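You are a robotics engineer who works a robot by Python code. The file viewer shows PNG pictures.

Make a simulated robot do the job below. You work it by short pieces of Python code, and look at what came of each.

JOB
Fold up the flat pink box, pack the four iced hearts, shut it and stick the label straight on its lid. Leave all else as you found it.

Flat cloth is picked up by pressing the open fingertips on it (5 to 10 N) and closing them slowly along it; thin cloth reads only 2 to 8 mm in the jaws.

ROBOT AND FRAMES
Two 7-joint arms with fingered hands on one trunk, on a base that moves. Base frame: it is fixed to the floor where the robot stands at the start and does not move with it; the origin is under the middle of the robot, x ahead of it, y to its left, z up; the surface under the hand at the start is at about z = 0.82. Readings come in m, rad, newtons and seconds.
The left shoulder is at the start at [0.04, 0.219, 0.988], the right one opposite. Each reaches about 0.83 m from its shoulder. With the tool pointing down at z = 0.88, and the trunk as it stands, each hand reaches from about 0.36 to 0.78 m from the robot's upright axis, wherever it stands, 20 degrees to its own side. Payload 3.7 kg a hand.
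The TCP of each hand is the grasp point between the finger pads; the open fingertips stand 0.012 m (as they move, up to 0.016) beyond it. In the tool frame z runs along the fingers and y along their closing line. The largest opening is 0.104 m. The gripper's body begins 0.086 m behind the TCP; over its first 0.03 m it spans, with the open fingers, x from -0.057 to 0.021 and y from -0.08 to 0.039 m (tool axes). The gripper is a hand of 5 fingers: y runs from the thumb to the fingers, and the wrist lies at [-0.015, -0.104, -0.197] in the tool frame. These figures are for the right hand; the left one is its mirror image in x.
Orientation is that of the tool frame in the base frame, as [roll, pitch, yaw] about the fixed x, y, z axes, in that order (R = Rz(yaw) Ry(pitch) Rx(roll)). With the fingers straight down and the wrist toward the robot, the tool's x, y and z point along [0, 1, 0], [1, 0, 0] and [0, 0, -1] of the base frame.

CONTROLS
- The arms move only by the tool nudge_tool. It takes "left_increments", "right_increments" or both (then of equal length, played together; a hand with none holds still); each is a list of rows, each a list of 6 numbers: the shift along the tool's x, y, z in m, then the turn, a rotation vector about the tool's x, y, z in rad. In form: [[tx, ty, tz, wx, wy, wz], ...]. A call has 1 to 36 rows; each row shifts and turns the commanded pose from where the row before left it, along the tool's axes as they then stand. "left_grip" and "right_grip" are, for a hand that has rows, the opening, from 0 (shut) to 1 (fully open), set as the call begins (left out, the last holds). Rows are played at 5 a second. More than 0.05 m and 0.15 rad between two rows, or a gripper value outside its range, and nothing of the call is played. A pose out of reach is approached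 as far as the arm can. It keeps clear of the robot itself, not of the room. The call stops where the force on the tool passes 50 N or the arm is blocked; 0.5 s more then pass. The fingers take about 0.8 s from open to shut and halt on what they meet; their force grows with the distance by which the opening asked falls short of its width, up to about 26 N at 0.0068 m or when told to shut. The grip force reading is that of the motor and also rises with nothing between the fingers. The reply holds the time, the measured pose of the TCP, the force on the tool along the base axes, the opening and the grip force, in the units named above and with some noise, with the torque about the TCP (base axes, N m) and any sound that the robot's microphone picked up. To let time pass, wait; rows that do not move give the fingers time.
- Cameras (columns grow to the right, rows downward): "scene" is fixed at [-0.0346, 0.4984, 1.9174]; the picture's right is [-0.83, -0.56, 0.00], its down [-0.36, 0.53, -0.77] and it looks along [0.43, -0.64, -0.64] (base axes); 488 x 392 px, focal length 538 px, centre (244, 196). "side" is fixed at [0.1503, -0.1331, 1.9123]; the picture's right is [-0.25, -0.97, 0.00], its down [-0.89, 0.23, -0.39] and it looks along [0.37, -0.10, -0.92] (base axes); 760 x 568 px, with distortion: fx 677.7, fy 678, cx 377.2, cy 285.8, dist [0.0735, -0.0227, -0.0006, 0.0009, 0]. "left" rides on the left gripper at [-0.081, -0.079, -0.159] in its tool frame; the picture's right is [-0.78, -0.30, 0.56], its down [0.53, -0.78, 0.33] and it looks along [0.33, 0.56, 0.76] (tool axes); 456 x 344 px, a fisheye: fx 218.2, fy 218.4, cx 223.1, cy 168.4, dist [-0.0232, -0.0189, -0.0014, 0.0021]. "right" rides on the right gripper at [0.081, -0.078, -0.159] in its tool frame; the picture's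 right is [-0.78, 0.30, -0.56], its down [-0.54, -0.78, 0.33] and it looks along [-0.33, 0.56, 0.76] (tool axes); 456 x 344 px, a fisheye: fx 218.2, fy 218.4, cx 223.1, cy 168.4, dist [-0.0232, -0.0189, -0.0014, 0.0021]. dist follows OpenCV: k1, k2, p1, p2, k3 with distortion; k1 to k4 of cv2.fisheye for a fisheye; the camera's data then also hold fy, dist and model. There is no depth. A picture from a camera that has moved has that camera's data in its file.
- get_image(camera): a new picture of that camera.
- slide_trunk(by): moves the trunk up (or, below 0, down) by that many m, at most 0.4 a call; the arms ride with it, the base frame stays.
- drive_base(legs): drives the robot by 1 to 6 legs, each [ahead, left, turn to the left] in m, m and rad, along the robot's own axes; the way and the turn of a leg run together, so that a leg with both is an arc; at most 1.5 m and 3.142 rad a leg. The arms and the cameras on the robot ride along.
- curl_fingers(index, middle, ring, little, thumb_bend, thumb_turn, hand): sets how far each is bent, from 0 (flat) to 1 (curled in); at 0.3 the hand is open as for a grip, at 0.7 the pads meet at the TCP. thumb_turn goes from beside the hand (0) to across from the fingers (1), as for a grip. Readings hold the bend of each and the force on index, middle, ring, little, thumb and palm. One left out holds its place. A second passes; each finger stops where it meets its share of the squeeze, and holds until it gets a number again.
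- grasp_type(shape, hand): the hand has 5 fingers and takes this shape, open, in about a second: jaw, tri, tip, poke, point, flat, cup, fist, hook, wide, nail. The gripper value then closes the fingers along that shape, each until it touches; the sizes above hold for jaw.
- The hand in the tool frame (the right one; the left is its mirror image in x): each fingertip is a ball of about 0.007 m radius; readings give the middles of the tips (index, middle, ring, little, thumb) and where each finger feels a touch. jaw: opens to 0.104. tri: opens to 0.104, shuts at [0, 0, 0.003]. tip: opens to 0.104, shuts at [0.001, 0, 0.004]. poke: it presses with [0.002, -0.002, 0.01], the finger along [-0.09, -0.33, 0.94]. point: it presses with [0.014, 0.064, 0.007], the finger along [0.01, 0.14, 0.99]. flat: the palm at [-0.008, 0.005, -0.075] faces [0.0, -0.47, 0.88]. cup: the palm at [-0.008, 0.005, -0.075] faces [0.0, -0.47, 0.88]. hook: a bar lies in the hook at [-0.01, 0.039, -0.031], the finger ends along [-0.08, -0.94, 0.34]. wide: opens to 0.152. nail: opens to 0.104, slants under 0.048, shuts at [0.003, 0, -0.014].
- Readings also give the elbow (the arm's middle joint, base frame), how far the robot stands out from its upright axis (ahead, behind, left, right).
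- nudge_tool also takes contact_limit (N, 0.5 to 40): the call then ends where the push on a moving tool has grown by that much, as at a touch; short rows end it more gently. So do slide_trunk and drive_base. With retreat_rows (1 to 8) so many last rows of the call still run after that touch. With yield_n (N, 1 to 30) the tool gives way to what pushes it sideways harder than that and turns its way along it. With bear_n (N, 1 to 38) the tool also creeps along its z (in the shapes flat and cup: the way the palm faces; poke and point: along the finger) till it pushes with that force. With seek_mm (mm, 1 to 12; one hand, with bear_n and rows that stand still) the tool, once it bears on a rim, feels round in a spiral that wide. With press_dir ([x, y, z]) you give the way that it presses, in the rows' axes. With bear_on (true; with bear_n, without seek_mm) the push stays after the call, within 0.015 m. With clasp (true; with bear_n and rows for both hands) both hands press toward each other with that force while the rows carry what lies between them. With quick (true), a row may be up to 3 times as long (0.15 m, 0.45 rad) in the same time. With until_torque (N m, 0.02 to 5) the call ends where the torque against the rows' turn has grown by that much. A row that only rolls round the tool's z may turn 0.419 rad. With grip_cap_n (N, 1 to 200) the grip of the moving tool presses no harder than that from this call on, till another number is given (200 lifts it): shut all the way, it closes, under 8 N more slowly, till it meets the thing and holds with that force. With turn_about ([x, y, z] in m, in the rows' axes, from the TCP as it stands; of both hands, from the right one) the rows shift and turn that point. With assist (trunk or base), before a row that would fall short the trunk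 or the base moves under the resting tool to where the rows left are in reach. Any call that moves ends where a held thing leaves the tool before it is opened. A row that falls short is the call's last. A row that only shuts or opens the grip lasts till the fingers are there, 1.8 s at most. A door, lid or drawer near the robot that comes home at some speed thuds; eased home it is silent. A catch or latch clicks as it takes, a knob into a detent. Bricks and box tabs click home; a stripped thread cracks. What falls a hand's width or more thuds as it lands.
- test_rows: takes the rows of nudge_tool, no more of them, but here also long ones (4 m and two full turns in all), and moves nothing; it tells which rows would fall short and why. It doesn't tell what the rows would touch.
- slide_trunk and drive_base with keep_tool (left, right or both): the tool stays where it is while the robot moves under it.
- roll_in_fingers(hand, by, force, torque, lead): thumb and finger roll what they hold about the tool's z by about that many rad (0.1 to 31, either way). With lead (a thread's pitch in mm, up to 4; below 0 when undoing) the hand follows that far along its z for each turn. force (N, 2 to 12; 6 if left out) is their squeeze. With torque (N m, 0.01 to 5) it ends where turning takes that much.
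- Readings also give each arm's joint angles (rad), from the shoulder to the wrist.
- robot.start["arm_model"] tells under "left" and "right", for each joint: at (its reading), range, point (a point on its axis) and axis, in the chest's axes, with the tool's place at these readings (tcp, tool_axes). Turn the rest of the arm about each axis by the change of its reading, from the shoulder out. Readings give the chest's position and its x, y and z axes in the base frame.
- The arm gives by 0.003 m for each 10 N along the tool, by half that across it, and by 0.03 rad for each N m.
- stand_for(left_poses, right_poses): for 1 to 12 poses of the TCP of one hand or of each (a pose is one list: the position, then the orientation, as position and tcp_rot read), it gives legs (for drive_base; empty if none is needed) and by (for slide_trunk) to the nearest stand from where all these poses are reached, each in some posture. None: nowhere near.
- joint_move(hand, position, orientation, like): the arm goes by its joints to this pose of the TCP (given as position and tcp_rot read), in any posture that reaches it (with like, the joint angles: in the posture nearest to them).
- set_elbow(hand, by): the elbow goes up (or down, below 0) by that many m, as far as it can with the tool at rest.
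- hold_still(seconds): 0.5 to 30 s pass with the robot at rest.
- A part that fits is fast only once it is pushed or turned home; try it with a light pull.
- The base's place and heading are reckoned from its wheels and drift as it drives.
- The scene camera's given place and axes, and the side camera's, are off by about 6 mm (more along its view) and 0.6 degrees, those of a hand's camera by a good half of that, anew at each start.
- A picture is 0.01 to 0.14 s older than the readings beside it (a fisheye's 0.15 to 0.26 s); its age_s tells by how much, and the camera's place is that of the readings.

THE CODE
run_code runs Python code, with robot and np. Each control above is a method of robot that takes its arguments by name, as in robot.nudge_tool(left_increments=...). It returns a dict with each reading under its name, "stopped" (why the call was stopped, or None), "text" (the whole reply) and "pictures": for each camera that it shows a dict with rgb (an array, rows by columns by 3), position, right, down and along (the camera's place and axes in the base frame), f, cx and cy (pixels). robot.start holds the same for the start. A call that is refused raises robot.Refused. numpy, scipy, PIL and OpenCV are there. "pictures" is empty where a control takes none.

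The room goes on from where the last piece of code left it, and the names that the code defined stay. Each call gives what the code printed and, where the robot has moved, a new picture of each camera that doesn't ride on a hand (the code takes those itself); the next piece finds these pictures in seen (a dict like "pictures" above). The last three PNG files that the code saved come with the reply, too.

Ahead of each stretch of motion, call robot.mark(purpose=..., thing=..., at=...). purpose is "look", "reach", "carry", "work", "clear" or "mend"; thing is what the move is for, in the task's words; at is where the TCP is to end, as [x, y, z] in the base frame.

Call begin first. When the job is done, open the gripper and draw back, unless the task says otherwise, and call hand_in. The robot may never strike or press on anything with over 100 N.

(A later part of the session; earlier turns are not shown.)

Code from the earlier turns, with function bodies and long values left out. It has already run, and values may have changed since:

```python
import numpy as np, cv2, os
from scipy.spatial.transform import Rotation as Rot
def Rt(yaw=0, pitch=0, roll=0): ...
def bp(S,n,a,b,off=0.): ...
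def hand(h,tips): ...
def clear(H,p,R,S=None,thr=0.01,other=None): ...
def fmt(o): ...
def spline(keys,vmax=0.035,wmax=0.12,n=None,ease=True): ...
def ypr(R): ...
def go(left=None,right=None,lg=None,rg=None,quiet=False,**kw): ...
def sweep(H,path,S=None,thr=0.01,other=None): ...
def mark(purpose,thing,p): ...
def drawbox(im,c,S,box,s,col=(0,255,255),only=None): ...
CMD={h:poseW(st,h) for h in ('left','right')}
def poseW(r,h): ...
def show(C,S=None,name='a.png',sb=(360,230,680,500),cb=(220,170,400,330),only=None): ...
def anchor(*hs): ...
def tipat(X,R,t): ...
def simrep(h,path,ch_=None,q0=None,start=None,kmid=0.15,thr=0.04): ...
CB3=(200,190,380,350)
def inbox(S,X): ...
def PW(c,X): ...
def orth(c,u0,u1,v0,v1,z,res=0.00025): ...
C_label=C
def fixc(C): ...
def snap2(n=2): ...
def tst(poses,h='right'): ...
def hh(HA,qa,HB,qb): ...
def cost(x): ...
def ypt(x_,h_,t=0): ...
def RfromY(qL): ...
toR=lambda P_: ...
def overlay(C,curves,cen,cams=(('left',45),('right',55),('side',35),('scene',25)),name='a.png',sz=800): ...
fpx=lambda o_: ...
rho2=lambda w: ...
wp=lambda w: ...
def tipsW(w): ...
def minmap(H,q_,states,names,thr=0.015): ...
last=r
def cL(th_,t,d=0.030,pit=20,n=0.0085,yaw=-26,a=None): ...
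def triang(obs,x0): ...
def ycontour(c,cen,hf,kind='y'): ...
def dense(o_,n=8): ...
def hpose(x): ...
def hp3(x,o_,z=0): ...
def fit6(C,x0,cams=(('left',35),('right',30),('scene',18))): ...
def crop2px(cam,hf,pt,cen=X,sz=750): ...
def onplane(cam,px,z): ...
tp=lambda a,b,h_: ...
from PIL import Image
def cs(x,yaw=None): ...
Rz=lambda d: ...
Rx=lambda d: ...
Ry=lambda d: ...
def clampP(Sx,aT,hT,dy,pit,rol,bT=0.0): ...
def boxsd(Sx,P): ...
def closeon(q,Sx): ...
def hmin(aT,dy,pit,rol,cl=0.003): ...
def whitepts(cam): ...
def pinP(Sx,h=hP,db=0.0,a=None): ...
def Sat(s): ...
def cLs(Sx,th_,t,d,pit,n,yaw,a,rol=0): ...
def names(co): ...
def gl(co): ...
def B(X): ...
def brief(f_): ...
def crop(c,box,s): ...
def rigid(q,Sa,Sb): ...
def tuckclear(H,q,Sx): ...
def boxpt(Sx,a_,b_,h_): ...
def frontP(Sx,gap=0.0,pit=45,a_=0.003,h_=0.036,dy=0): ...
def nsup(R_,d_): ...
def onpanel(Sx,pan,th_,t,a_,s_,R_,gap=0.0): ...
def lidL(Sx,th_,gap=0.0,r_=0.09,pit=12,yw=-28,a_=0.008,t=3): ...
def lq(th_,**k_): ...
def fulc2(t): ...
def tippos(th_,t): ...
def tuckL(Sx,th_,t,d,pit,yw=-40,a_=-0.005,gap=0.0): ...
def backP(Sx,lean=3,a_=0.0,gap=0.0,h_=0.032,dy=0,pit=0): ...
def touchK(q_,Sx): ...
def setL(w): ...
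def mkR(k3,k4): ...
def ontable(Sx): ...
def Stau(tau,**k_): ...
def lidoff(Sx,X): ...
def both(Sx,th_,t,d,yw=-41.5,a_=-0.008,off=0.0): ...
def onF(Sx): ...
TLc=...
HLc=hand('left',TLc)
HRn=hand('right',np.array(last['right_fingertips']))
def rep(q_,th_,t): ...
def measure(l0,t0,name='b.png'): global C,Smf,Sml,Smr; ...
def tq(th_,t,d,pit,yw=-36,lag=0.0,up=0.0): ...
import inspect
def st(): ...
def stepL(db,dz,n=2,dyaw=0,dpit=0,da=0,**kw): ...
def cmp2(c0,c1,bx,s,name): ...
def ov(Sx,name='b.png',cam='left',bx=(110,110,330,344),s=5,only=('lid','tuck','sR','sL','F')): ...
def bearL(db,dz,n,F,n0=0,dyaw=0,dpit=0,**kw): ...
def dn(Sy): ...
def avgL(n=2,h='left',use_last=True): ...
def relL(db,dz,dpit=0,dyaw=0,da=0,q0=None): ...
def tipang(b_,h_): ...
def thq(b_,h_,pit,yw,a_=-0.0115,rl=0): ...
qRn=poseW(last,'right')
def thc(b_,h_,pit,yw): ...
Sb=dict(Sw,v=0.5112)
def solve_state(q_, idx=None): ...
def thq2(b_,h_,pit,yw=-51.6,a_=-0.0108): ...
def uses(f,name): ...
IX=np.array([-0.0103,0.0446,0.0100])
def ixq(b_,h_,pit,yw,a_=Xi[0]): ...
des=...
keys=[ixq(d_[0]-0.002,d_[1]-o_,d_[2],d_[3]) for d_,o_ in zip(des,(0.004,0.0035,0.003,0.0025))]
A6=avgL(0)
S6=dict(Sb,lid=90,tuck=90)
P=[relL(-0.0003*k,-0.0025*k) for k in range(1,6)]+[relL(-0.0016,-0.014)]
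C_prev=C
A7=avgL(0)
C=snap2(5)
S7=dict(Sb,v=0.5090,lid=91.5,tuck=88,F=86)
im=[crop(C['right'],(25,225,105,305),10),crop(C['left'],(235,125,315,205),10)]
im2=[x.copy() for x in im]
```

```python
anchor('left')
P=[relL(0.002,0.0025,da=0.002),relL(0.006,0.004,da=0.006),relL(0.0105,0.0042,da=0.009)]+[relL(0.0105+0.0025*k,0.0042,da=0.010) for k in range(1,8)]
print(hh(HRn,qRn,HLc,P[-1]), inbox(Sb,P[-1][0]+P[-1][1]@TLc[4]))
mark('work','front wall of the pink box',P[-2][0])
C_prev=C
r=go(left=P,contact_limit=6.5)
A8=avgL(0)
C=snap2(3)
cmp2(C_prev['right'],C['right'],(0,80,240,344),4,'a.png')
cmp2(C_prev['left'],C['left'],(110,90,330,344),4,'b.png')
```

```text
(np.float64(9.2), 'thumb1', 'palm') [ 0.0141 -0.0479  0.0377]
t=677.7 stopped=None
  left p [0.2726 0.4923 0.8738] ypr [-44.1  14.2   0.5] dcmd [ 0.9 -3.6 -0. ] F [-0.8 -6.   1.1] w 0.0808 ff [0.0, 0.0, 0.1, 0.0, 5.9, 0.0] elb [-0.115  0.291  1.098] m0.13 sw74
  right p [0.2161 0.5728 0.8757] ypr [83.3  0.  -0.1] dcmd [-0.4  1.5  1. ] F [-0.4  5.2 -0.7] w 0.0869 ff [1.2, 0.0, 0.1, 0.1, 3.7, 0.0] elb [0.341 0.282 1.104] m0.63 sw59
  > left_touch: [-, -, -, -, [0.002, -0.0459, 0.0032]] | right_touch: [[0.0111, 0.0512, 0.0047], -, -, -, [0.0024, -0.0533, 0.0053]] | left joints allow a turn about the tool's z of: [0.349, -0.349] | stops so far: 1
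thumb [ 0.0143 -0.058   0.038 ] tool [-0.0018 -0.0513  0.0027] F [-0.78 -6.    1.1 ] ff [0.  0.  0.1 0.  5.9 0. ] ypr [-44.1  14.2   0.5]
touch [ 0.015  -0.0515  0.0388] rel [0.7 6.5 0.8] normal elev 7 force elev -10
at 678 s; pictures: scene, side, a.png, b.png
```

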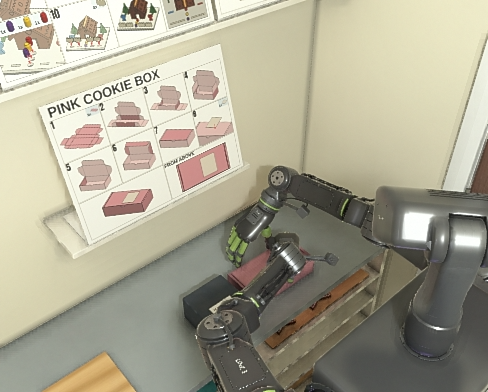

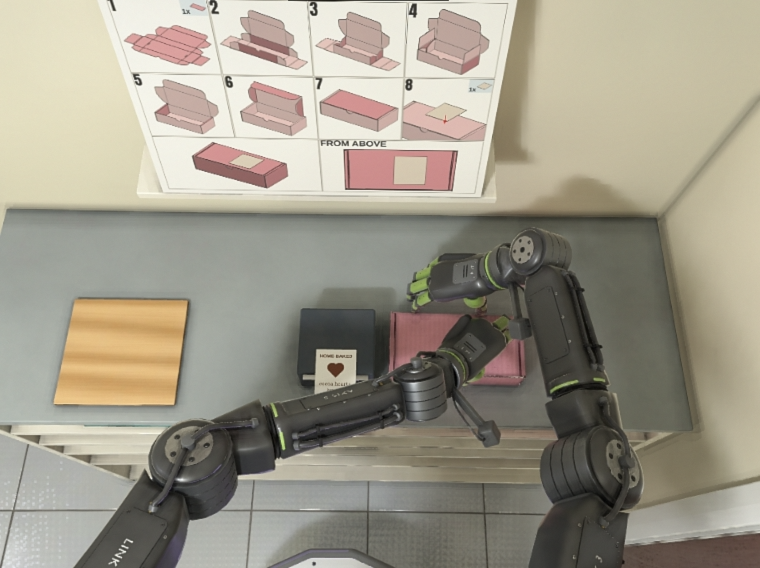

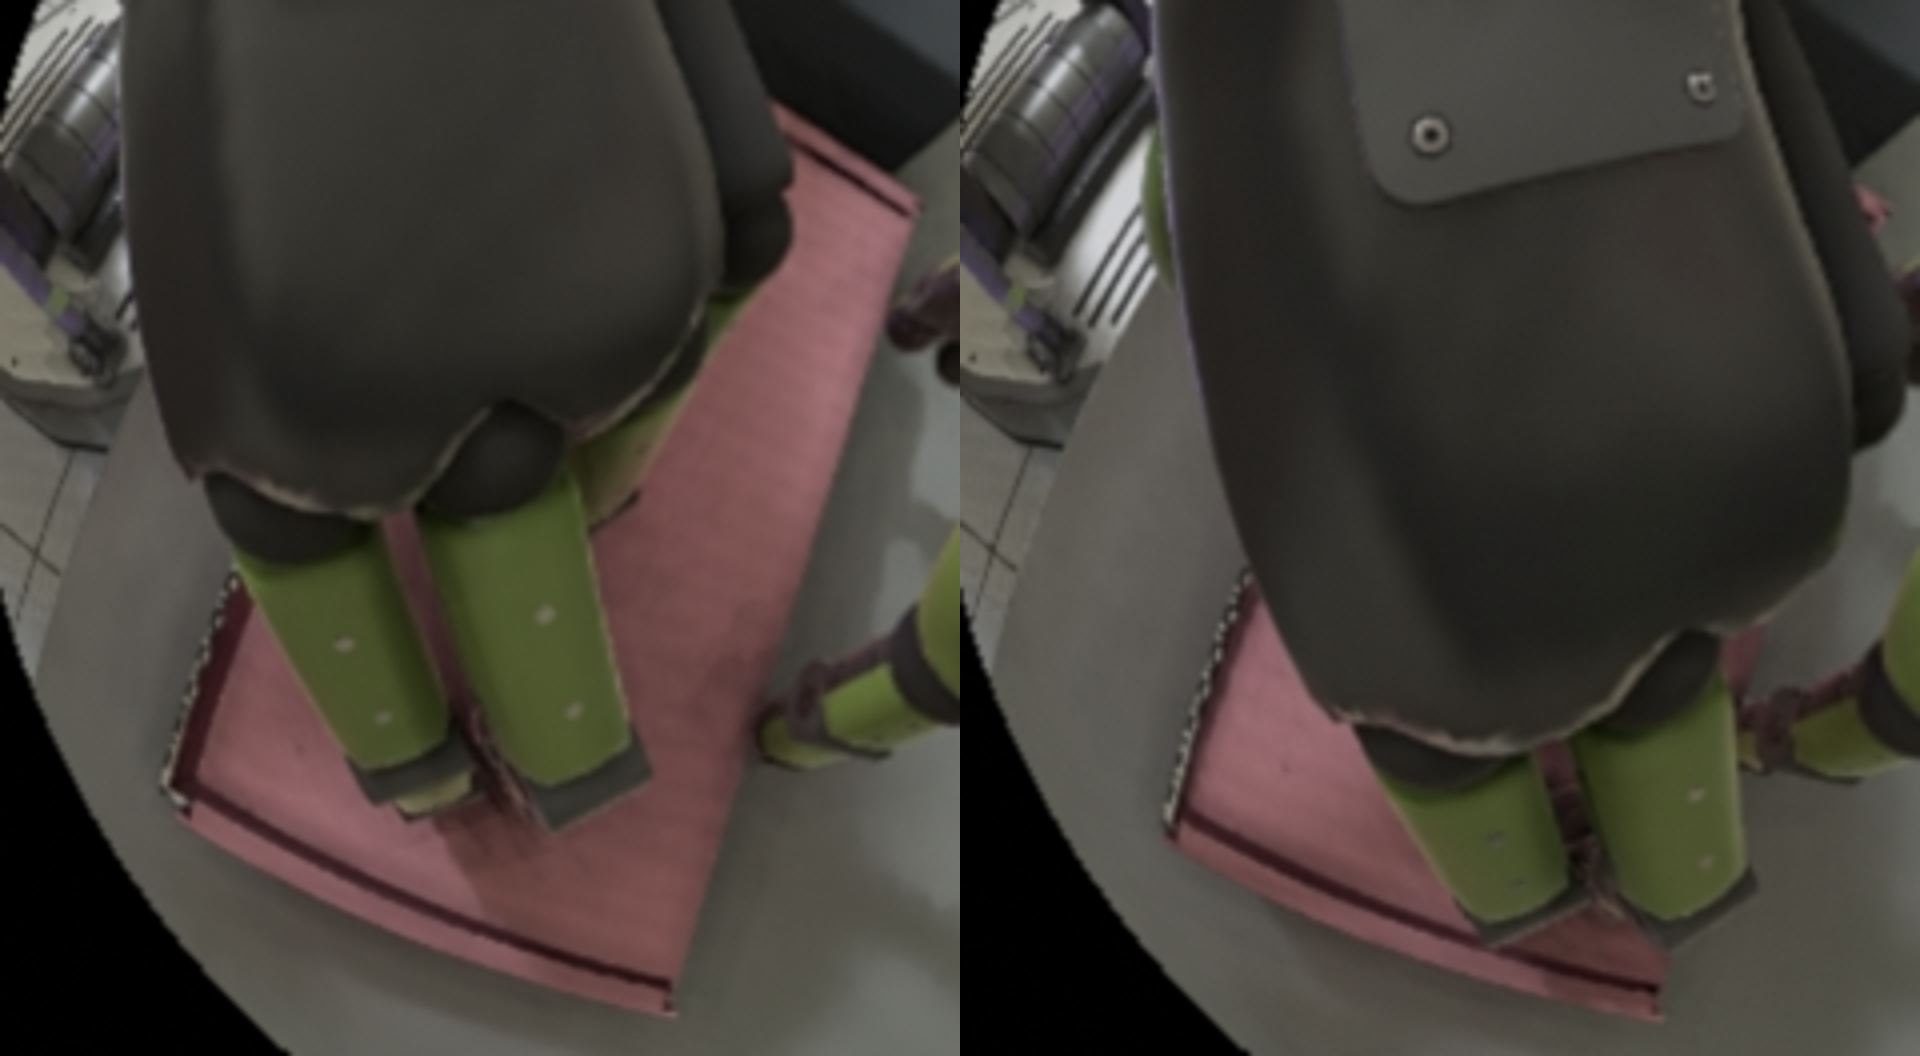

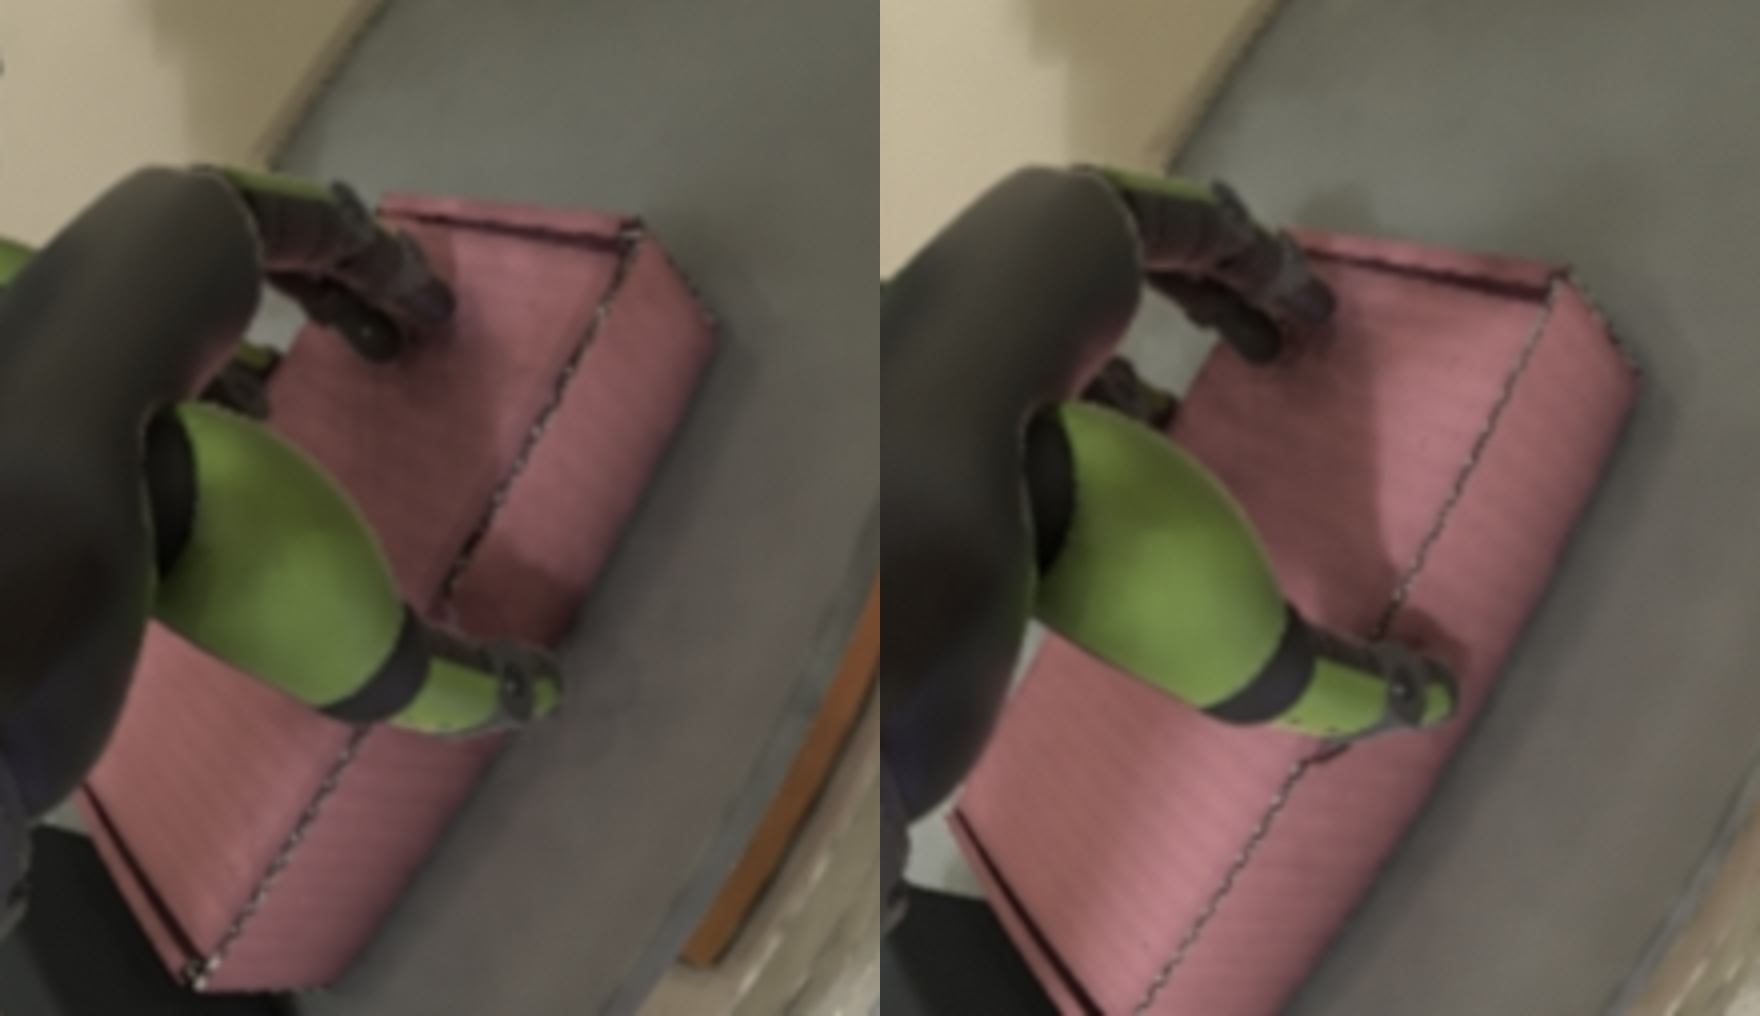

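```python
print(C_label.keys())
ims=[crop(C_label['left'],(0,0,456,344),2)]
Image.fromarray(ims[0]).save('a.png')
Image.fromarray(np.hstack([crop(C['side'],(310,70,500,200),5)[:640],crop(C['side'],(285,295,395,423),5)[:640]])).save('b.png')
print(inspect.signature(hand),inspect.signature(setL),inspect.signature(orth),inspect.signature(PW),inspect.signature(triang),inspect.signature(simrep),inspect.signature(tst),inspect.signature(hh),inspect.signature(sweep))
print(robot.start['arm_model']['left'])
print(last['chest position'],last['trunk travel left (down, up)'],last['stands out'])
```

```text
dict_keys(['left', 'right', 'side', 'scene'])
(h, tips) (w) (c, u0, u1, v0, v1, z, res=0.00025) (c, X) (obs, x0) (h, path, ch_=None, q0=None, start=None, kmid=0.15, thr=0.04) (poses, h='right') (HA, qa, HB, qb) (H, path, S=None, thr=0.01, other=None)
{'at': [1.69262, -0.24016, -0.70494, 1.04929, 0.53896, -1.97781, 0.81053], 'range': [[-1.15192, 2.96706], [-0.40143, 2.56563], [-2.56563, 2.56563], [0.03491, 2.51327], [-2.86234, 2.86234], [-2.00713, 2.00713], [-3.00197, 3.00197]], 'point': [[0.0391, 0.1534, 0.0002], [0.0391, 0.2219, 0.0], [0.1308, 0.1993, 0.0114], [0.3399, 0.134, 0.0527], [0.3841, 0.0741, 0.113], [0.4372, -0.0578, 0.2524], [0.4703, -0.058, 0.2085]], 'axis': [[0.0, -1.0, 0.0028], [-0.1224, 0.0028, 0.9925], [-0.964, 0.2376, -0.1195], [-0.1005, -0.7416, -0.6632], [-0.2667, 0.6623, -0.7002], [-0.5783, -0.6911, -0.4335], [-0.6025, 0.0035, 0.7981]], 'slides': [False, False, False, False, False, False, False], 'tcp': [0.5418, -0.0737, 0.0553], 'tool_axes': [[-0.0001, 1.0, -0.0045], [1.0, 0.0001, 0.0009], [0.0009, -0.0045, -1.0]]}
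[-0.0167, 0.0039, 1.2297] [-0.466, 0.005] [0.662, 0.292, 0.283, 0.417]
at 678 s; pictures: a.png, b.png
```

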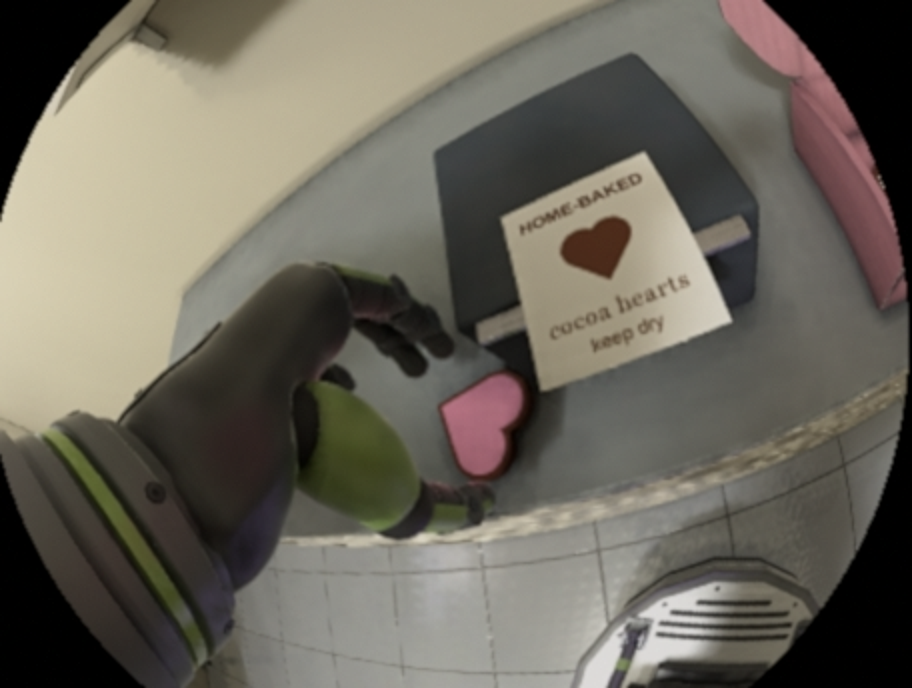

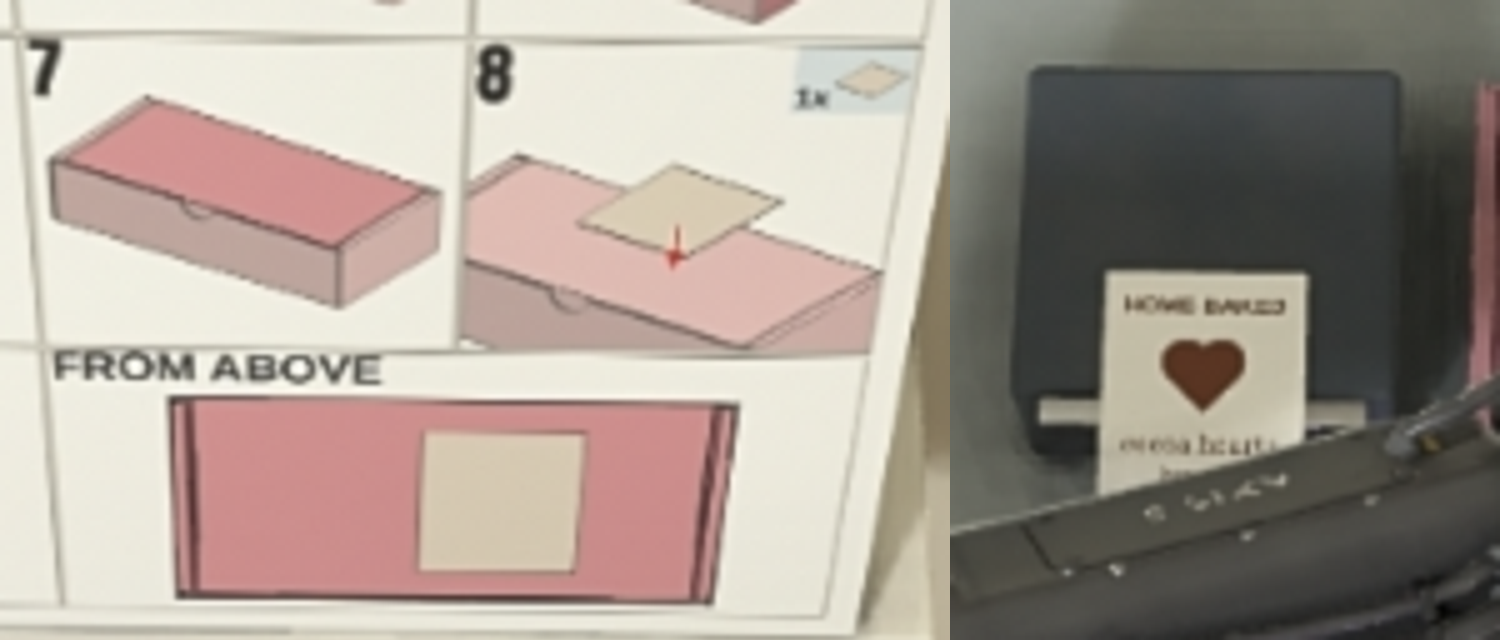

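```python
import cv2
Hm=cv2.getPerspectiveTransform(np.float32([[168,397],[740,404],[713,603],[177,597]]),np.float32([[-.1063,.0523],[.1063,.0523],[.1063,-.0523],[-.1063,-.0523]]))
Lc=cv2.perspectiveTransform(np.float32([[[424,431],[587,433],[574,573],[418,571]]]),Hm)[0]; print(Lc.round(4),Lc.mean(0).round(4))
anchor('left','right')
print(ypr(CMD['left'][1]),CMD['left'][0])
for yw_,pit in [(0,90),(-15,90),(-25,90),(-15,80),(0,80)]:
    q_=(np.array([0.038,0.423,0.896]),Rt(yw_,pit,0)); q2=(np.array([0.25,0.478,0.895]),Rt(yw_-1,pit-22,0))
    qm=(np.array([0.10,0.38,0.91]),Rt(-25,55,0))
    print(yw_,pit,tst([qm,q_,q2],'left')[:400].split('left fingertips')[0])
```

```text
[[-0.0109  0.037 ]
 [ 0.0503  0.037 ]
 [ 0.0501 -0.0365]
 [-0.0113 -0.0364]] [0.0196 0.0003]
[-44.3447  14.4612   0.3856] [0.2728 0.4932 0.8733]
0 90 left hand would fall short: row 3 (row 3: the arm would meet the robot's body; short by 0.133 m and 0.227 rad; no clear posture reaches the last pose from here; it does with the base 0.0 m ahead and -0.1 to the left; it does with the tool turned by [-0.035, 0.401, -0.349] rad about the base axes; with assist the robot looks for a place from which the rows are in reach)

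-15 90 left hand would fall short: row 3 (row 3: the arm would meet the robot's body; short by 0.052 m and 0.087 rad; the last pose is in reach with the trunk moved by -0.1 m; with assist the robot looks for a place from which the rows are in reach)

-25 90 every row is in reach

-15 80 left hand would fall short: row 3 (row 3: the arm would meet the robot's body; short by 0.028 m and 0.052 rad; the last pose is in reach with the trunk moved by -0.05 m; with assist the robot looks for a place from which the rows are in reach)

0 80 left hand would fall short: row 3 (row 3: the arm would meet the robot's body; short by 0.087 m and 0.14 rad; no clear posture reaches the last pose from here; it does with the base 0.0 m ahead and -0.1 to the left; it does with the tool turned by [-0.262, 0.07, -0.454] rad about the base axes; with assist the robot looks for a place from which the rows are in reach)
at 678 s; pictures: scene, side
```

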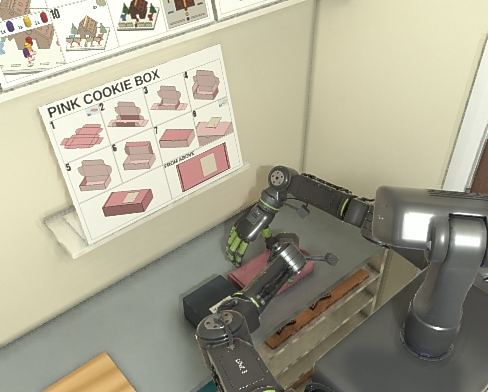

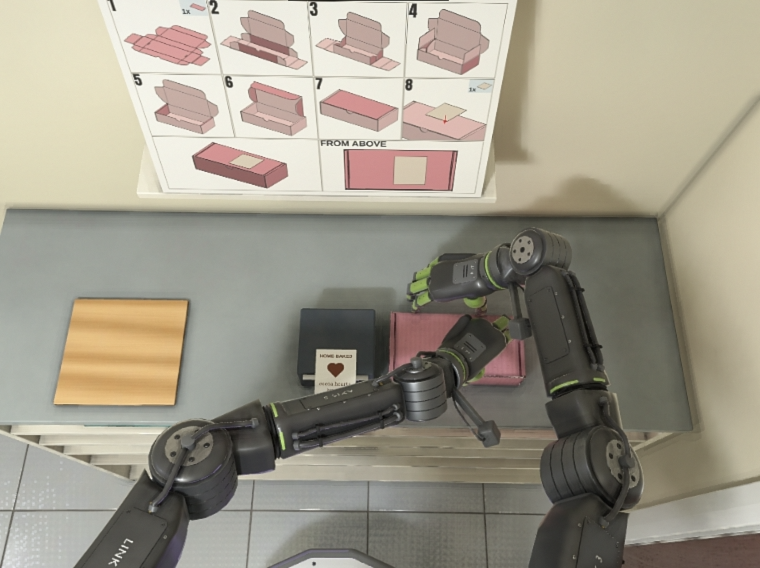

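```python
TL08,HL08=TLc.copy(),HLc
setL(0.036); TL04,HL04=np.array(TLc).copy(),HLc
setL(0.0); TL00,HL00=np.array(TLc).copy(),HLc
print(TL04.round(4),TL00.round(4),sep='\n')
print(sorted(set(HL00[2])))
for i in range(len(HL00[2])):
    if HL00[2][i].startswith('thumb'): print(HL00[2][i],HL00[0][i].round(4),round(HL00[1][i],4))
Sc=dict(Sb,u=0.2290,v=0.5100,yaw=-1.5,lid=91.5,tuck=88,F=90)
YG=-27
qg=(np.array([0.038,0.423,0.896]),Rt(YG,90,0))
print('grasp',fmt(clear(HL04,*qg,Sc,0.03)),'|',fmt(clear(HL00,*qg,Sc,0.03)))
def placeq(Sx,Rrel,far_tool,al,hf=0.0):
    # Rrel: hand orientation with the label level and square to W; far_tool: middle of the label's far edge in the tool frame
    R_=Rot.from_euler('z',Sx['yaw'],degrees=True).as_matrix()@Rot.from_euler('x',-al,degrees=True).as_matrix()@Rrel
    X=bp(Sx,'lid',0.0196,0.1008+0.0515-0.0365,-0.0008-hf)
    return tipat(X,R_,far_tool)
far_tool=qg[1].T@(np.array([0.038,0.494,0.896])-qg[0])
for al in (15,20,25,30):
    q_=placeq(Sc,qg[1],far_tool,al); print(al,q_[0].round(4),np.round(ypr(q_[1]),1),fmt(clear(HL00,*q_,Sc,0.02)),'|',hh(HRn,poseW(last,'right'),HL00,q_))
setL(0.08)
```

```text
[[-0.0091  0.0474  0.004 ]
 [ 0.0085  0.047   0.004 ]
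 [ 0.0251 -0.0075 -0.055 ]
 [ 0.036  -0.0084 -0.062 ]
 [-0.0004 -0.0482  0.0034]]
[[-0.0091  0.0474  0.004 ]
 [ 0.0085  0.047   0.004 ]
 [ 0.0251 -0.0075 -0.055 ]
 [ 0.036  -0.0084 -0.062 ]
 [-0.0004 -0.0482  0.0034]]
[np.str_('cam'), np.str_('flange'), np.str_('index'), np.str_('index1'), np.str_('little'), np.str_('little1'), np.str_('middle'), np.str_('middle1'), np.str_('palm'), np.str_('ring'), np.str_('ring1'), np.str_('thumb'), np.str_('thumb1'), np.str_('wrist')]
thumb1 [-0.002 -0.027 -0.085] 0.018
thumb1 [-0.0019 -0.0292 -0.0804] 0.0173
thumb1 [-0.0018 -0.0314 -0.0758] 0.0167
thumb1 [-0.0017 -0.0337 -0.0712] 0.016
thumb1 [-0.0016 -0.0359 -0.0666] 0.0153
thumb1 [-0.0016 -0.0381 -0.062 ] 0.0147
thumb1 [-0.0015 -0.0403 -0.0574] 0.014
thumb1 [-0.0014 -0.0425 -0.0528] 0.0133
thumb1 [-0.0013 -0.0448 -0.0482] 0.0127
thumb1 [-0.0012 -0.047  -0.0436] 0.012
thumb [-0.0012 -0.047  -0.0436] 0.01
thumb [-0.0011 -0.0471 -0.0384] 0.0097
thumb [-0.001  -0.0473 -0.0331] 0.0093
thumb [-0.0009 -0.0474 -0.0279] 0.009
thumb [-0.0008 -0.0475 -0.0227] 0.0087
thumb [-0.0008 -0.0477 -0.0175] 0.0083
thumb [-0.0007 -0.0478 -0.0123] 0.008
thumb [-0.0006 -0.0479 -0.007 ] 0.0077
thumb [-0.0005 -0.0481 -0.0018] 0.0073
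thumb [-0.0004 -0.0482  0.0034] 0.007
grasp counter/thumb:20 counter/thumb1:19 disp/thumb:21 label/little:15 label/little1:15 label/ring:8 label/ring1:8 | counter/thumb:20 counter/thumb1:19 disp/thumb:21 label/little:15 label/little1:15 label/ring:8 label/ring1:8
15 [0.2477 0.477  0.8886] [-27.7  76.6   6.7] F/little:18 F/ring:19 F/thumb:-8 F/thumb1:18 base/thumb:13 counter/flange:19 counter/thumb:15 lid/thumb:14 tuck/thumb:-7 | (np.float64(49.8), 'thumb1', 'middle')
20 [0.2478 0.4788 0.8945] [-27.1  72.    8.9] F/thumb:-7 F/thumb1:19 base/thumb:20 lid/thumb:7 tuck/thumb:-8 | (np.float64(43.6), 'thumb1', 'middle')
25 [0.2479 0.4812 0.9002] [-26.3  67.4  11.1] F/thumb:-7 F/thumb1:20 lid/thumb:1 tuck/thumb:-6 | (np.float64(37.3), 'thumb1', 'middle')
30 [0.2479 0.4841 0.9057] [-25.3  62.8  13.1] F/thumb:-8 lid/thumb:-5 tuck/thumb:-7 | (np.float64(30.6), 'thumb1', 'middle')
at 678 s; pictures: none, as the robot has not moved
```

```python
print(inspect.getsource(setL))
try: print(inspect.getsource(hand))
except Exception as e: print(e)
def tipsL(w):
    y=w/2+0.0072
    return np.array([[-0.0091,y,0.0043],[0.0082,y,0.0037],[0.0251,-0.0071,-0.055],[0.0374,-0.0088,-0.0618],[0,-y-0.0008,0.0033]])
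HL04=hand('left',tipsL(0.036)); HL00=hand('left',tipsL(0.0)); HL01=hand('left',tipsL(0.012))
for i in range(len(HL00[2])):
    if HL00[2][i].startswith('thumb') and i%3==0: print(HL00[2][i],HL00[0][i].round(4),round(HL00[1][i],4))
print('grasp',fmt(clear(HL04,*qg,Sc,0.03)),'|',fmt(clear(HL00,*qg,Sc,0.03)))
for al in (12,15,20,25,30):
    q_=placeq(Sc,qg[1],far_tool,al); print(al,q_[0].round(4),np.round(ypr(q_[1]),1),fmt(clear(HL00,*q_,Sc,0.02)),'|',fmt(clear(HL01,*q_,Sc,0.01)),hh(HRn,poseW(last,'right'),HL00,q_))
```

```text
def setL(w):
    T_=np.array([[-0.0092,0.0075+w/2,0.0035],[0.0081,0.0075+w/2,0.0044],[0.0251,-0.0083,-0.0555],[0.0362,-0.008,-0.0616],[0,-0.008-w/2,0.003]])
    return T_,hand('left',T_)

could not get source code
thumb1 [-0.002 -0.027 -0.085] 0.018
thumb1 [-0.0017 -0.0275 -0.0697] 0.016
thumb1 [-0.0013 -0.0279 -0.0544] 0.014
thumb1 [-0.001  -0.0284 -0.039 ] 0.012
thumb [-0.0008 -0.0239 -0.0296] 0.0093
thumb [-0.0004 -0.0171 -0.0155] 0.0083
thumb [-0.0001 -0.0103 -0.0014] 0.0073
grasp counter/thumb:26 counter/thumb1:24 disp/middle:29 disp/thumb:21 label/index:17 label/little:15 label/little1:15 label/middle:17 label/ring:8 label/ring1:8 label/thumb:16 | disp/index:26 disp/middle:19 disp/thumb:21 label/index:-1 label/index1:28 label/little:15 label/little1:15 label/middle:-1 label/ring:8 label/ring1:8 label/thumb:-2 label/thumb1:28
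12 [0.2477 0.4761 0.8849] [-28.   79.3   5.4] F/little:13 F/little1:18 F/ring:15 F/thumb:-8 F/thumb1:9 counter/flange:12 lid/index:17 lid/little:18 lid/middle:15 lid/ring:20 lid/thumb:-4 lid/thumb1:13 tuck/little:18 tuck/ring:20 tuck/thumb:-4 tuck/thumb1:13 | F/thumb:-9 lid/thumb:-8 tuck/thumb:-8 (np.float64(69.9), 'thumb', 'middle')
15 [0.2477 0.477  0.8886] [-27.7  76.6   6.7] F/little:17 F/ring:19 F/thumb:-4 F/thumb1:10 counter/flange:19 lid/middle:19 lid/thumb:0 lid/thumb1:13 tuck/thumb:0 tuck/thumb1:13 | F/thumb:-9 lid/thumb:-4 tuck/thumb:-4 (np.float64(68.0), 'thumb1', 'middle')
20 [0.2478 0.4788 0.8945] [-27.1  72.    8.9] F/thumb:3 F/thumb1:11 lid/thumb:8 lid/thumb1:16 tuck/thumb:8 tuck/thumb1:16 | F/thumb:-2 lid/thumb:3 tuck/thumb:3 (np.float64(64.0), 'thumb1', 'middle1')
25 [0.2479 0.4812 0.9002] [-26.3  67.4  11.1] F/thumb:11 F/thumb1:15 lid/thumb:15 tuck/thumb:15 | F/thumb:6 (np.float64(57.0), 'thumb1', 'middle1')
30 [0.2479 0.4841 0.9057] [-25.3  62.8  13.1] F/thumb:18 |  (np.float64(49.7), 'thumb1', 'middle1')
at 678 s; pictures: none, as the robot has not moved
```

```python
Rg=Rt(YG,90,0); pg=np.array([0.038,0.423,0.896]); qpre=(pg-Rg[:,2]*0.034,Rg)
keys=[CMD['left'],relL(-0.020,0.007,dpit=3),(np.array([0.215,0.437,0.903]),Rt(-41,38,0)),(np.array([0.125,0.388,0.903]),Rt(-33,66,0)),(np.array([0.05,0.382,0.897]),Rt(-28,86,0)),qpre]
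P=spline(keys,vmax=0.028,wmax=0.12)
print(len(P),tst(P,'left').split('left fingertips')[0])
qRn=poseW(last,'right')
for q_ in P: print(q_[0].round(3),np.round(ypr(q_[1])),fmt(clear(HL08,*q_,dict(Sc,v=0.512),0.012)),hh(HRn,qRn,HL08,q_)[0])
print(simrep('left',P))
```

```text
14 every row is in reach

[0.272 0.48  0.879] [-44.  16.   0.] F/thumb:5 lid/middle:12 lid/thumb:9 tuck/thumb:8 26.6
[0.266 0.464 0.888] [-44.  21.   0.]  47.5
[0.249 0.453 0.896] [-43.  27.   0.]  55.4
[0.227 0.443 0.902] [-42.  34.   0.]  60.1
[0.208 0.433 0.903] [-40.  40.  -0.]  73.1
[0.189 0.42  0.903] [-39.  47.  -0.]  93.6
[0.17  0.407 0.903] [-37.  53.  -0.]  110.8
[0.149 0.395 0.903] [-35.  59.  -0.]  128.3
[0.128 0.389 0.903] [-33.  65.  -0.]  145.3
[0.106 0.386 0.902] [-32.  72.  -0.]  160.6
[0.083 0.383 0.9  ] [-30.  78.  -0.]  177.1
[0.059 0.382 0.898] [-28.  84.  -0.]  193.9
[0.035 0.386 0.896] [-27.  88.   0.]  204.9
[0.023 0.393 0.896] [-27.  90.   0.]  207.7
left margin 0.10@0 links:  | end elbow [-0.234  0.005  0.913] q [-0.11  0.07 -0.59  1.34  0.13  1.01 -0.15]
[(array([ 0.819 , -0.3018, -1.1412,  1.0264,  0.2247, -0.7953,  0.507 ]), array([-0.1077,  0.2448,  1.0325]), np.float64(0.0996769807472967), array([0.1523, 0.3807, 1.0397])), (array([ 0.6284, -0.2951, -0.9866,  1.1991,  0.0419, -0.8175,  0.3951]), array([-0.1115,  0.2063,  0.9946]), np.float64(0.10628447220000936), array([0.1384, 0.3547, 1.0359])), (array([ 0.4805, -0.2438, -0.9314,  1.3685, -0.0807, -0.7639,  0.3625]), array([-0.1279,  0.173 ,  0.9658]), np.float64(0.1576190749138549), array([0.1129, 0.3301, 1.0247])), (array([ 0.3418, -0.187 , -0.8891,  1.5036, -0.1873, -0.6562,  0.3485]), array([-0.1461,  0.1374,  0.9431]), np.float64(0.21443405497639326), array([0.0848, 0.3068, 1.0072])), (array([ 0.2028, -0.1551, -0.8359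,  1.588 , -0.281 , -0.5124,  0.3231]), array([-0.1571,  0.0979,  0.9279]), np.float64(0.24636317558607673), array([0.062 , 0.2845, 0.9856])), (array([ 0.0557, -0.1493, -0.7654,  1.644 , -0.3511, -0.3404,  0.2706]), array([-0.1603,  0.0539,  0.9197]), np.float64(0.2521527381106346), array([0.0427, 0.2614, 0.9628])), (array([-0.0811, -0.1575, -0.6878,  1.6751, -0.3569, -0.145 ,  0.1751]), array([-0.1593,  0.0123,  0.9186]), np.float64(0.24388401382801797), array([0.0253, 0.2395, 0.9394])), (array([-0.1762, -0.1518, -0.6298,  1.679 , -0.2777,  0.0527,  0.0485]), array([-0.1623, -0.0166,  0.9204]), np.float64(0.24965878582716064), array([0.0091, 0.2216, 0.9155])), (array([-0.216 , -0.1161, -0.6041,  1.6554, -0.1549,  0.2418, -0.0655]), array([-0.174 , -0.0289,  0.9202]), np.float64(0.28529960360461054), array([-0.0065,  0.2104,  0.8915])), (array([-0.2139, -0.0636, -0.6006,  1.6006, -0.0415,  0.4401, -0.1406]), array([-0.1906, -0.0285,  0.9181]), np.float64(0.33780431327804106), array([-0.022 ,  0.2059,  0.8655])), (array([-0.192 , -0.0141, -0.6065,  1.519 ,  0.0379,  0.6527, -0.1776]), array([-0.2061, -0.0217,  0.9159]), np.float64(0.3873735477592282), array([-0.0371,  0.2051,  0.8375])), (array([-0.1634,  0.0256, -0.6107,  1.4374,  0.0866,  0.8391, -0.1853]), array([-0.2185, -0.0127,  0.9143]), np.float64(0.42706220008437007), array([-0.0528,  0.2075,  0.8134])), (array([-0.1319,  0.0582, -0.6028,  1.3756,  0.1149,  0.9665, -0.169 ]), array([-0.2289, -0.0026,  0.9134]), np.float64(0.45963003557234905), array([-0.0706,  0.2156,  0.7974])), (array([-0.109 ,  0.0727, -0.5947,  1.345 ,  0.1273,  1.0124, -0.1536]), array([-0.2336,  0.0049,  0.913 ]), np.float64(0.4741675782077647), array([-0.0804,  0.2238,  0.7916]))]
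at 678 s; pictures: scene, side
```

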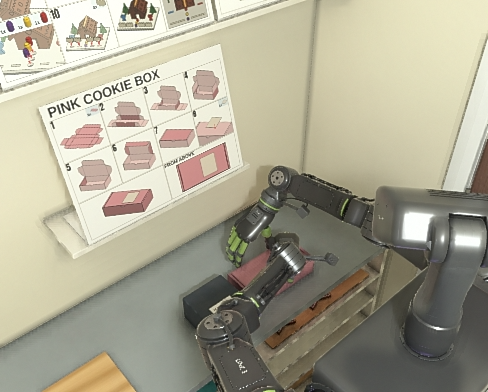

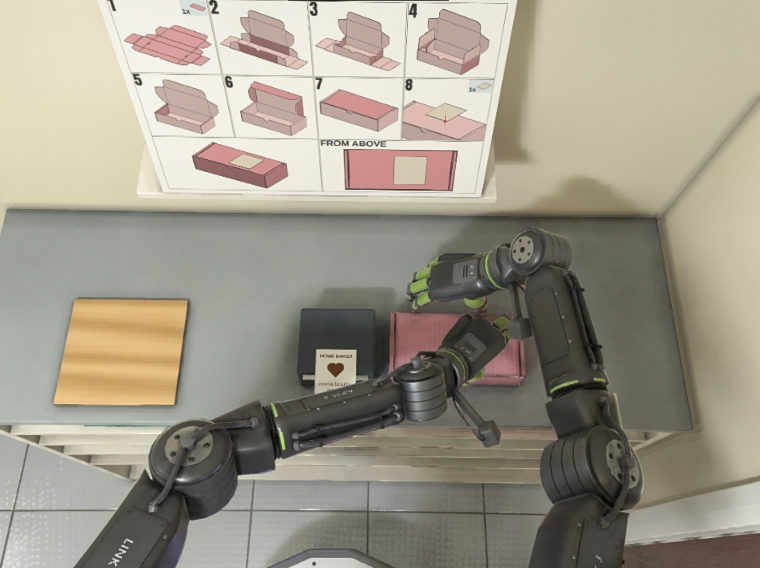

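```python
pr,Rr=CMD['right']
Pr=[(pr+np.array([0,0.001,0]),Rr),(pr+np.array([0,0.003,0.0]),Rr)]+spline([(pr+np.array([0,0.003,0.0]),Rr),(pr+np.array([0.006,0.004,0.012]),Rr),(pr+np.array([0.022,0.0,0.035]),Rr)],n=6)
Pr+= [Pr[-1]]*(len(P)-len(Pr))
print(tst(Pr,'right').split('right fingertips')[0]); simrep('right',Pr)
mark('reach','label',P[-1][0])
r=go(left=P,right=Pr,rg=0.64)
C=snap2(4)
Image.fromarray(np.hstack([crop(C['left'],(0,0,456,344),2),crop(C['right'],(0,0,456,344),2)])).save('a.png')
Image.fromarray(crop(C['side'],(280,280,560,450),5)).save('b.png')
```

```text
every row is in reach

right margin 0.32@7 links: ledge:37@2 | end elbow [0.308 0.285 1.082] q [ 1.    0.29 -0.19  0.74  0.98 -1.68 -1.46]
t=681.7 stopped=None
  left p [0.0219 0.3937 0.897 ] ypr [-26.9  90.2  -0.3] dcmd [-0.7  1.   1. ] F [-0.3 -0.5  0.6] w 0.0778 ff [0.0, 0.0, 0.0, 0.0, 0.0, 0.0] elb [-0.315  0.159  0.958] m0.56 sw63
  right p [0.2403 0.5711 0.9094] ypr [83.1 -0.  -0.3] dcmd [ 2.1 -0.9 -1.5] F [-0.7 -0.3  0.4] w 0.0959 ff [0.0, 0.0, 0.0, 0.1, 0.0, 0.0] elb [0.353 0.284 1.12 ] m0.56 sw58
  > left joints allow a turn about the tool's z of: [1.745, -1.047] | right joints allow a turn about the tool's z of: [3.491, -0.175] | stops so far: 1
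at 682 s; pictures: scene, side, a.png, b.png
```

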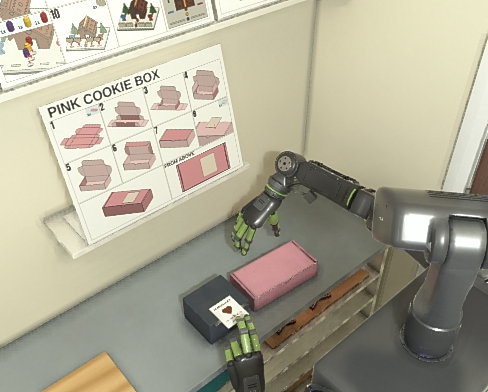

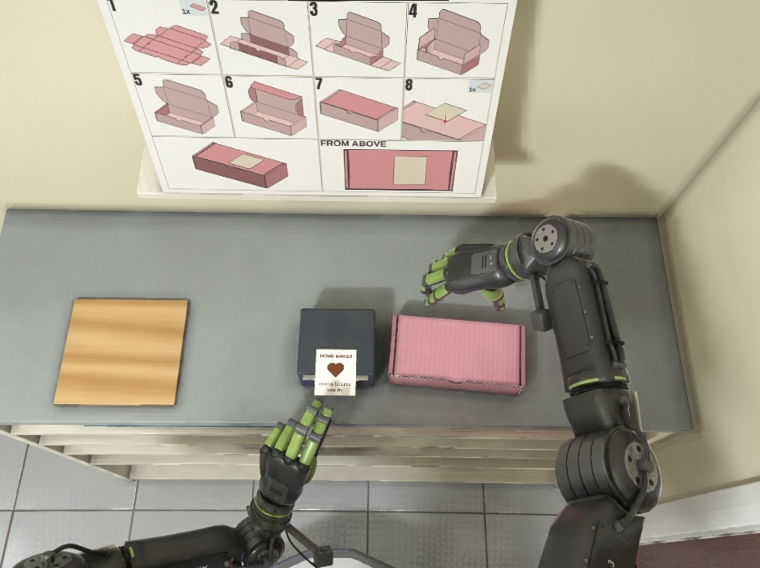

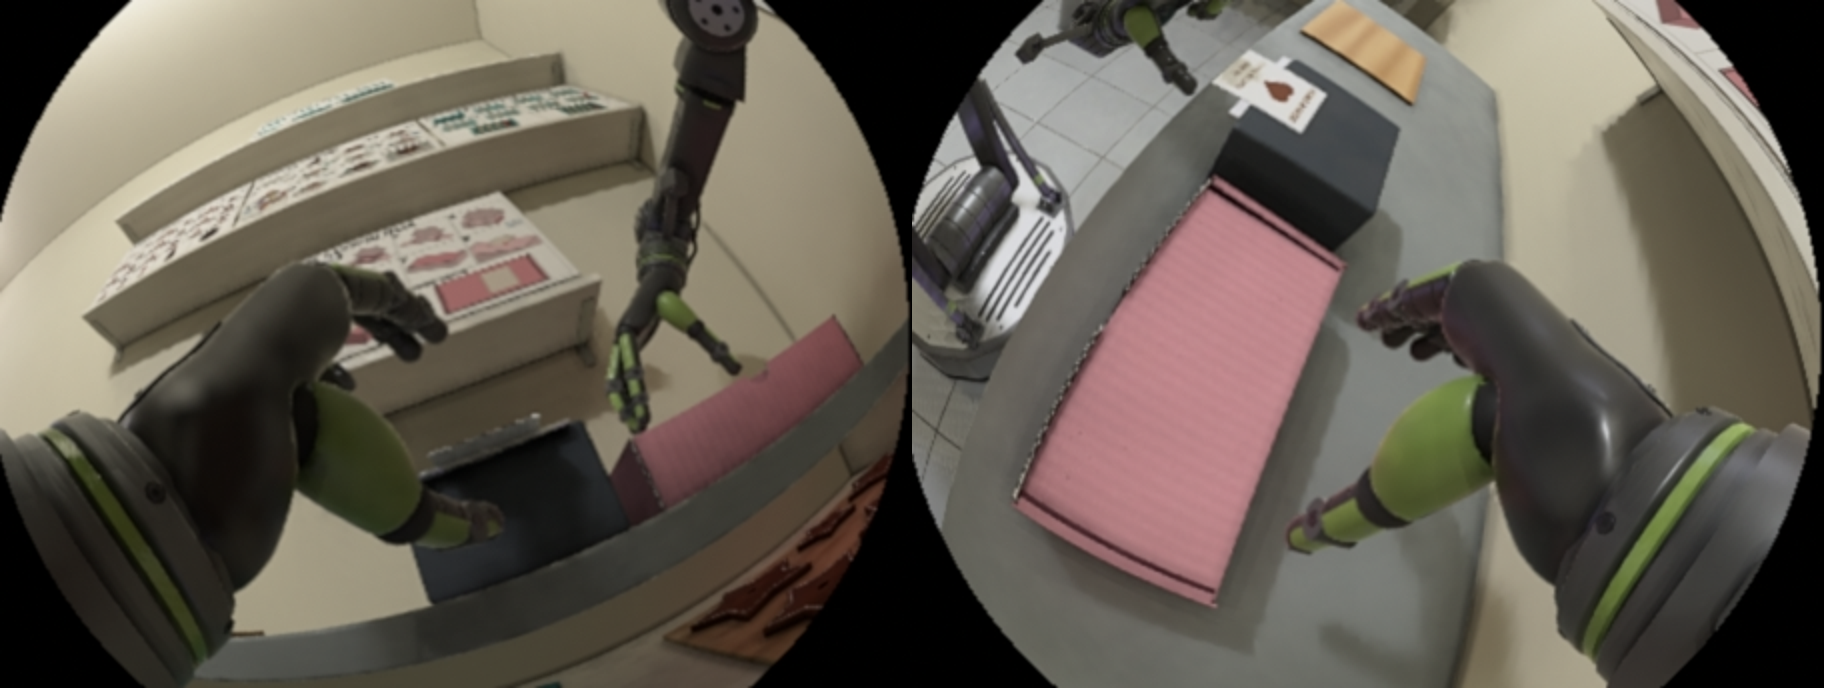

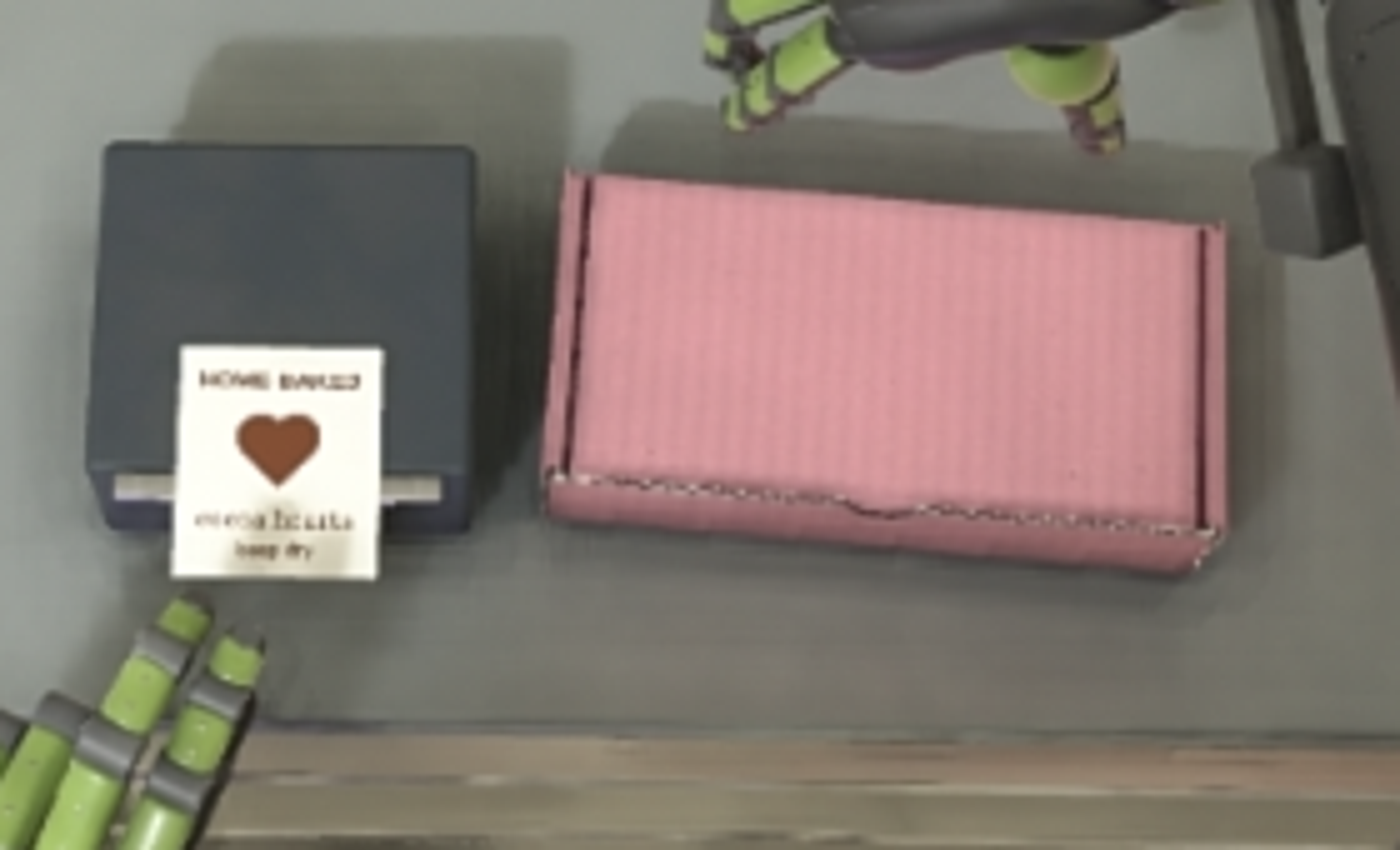

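```python
def mk(c,bx,s,pts):
    im=crop(c,bx,s).copy()
    for X in pts:
        p_=np.array(PW(c,np.array(X))).ravel()[:2]; x_=(p_[0]-bx[0]+0.5)*s; y_=(p_[1]-bx[1]+0.5)*s
        cv2.drawMarker(im,(int(round(x_)),int(round(y_))),(255,0,0),cv2.MARKER_CROSS,11,1)
    return im
LP=[(0.0065,0.420,0.896),(0.070,0.420,0.896),(0.070,0.494,0.896),(0.0065,0.494,0.896)]
a_=mk(C['left'],(205,190,305,250),9,LP); b_=mk(C['right'],(135,15,235,75),9,LP); c_=mk(C['side'],(290,342,390,402),9,LP); d_=mk(C['scene'],(180,280,280,340),9,LP)
Image.fromarray(np.vstack([np.hstack([a_,b_]),np.hstack([c_,d_])])).save('a.png')
```

```text
at 682 s; pictures: a.png
```

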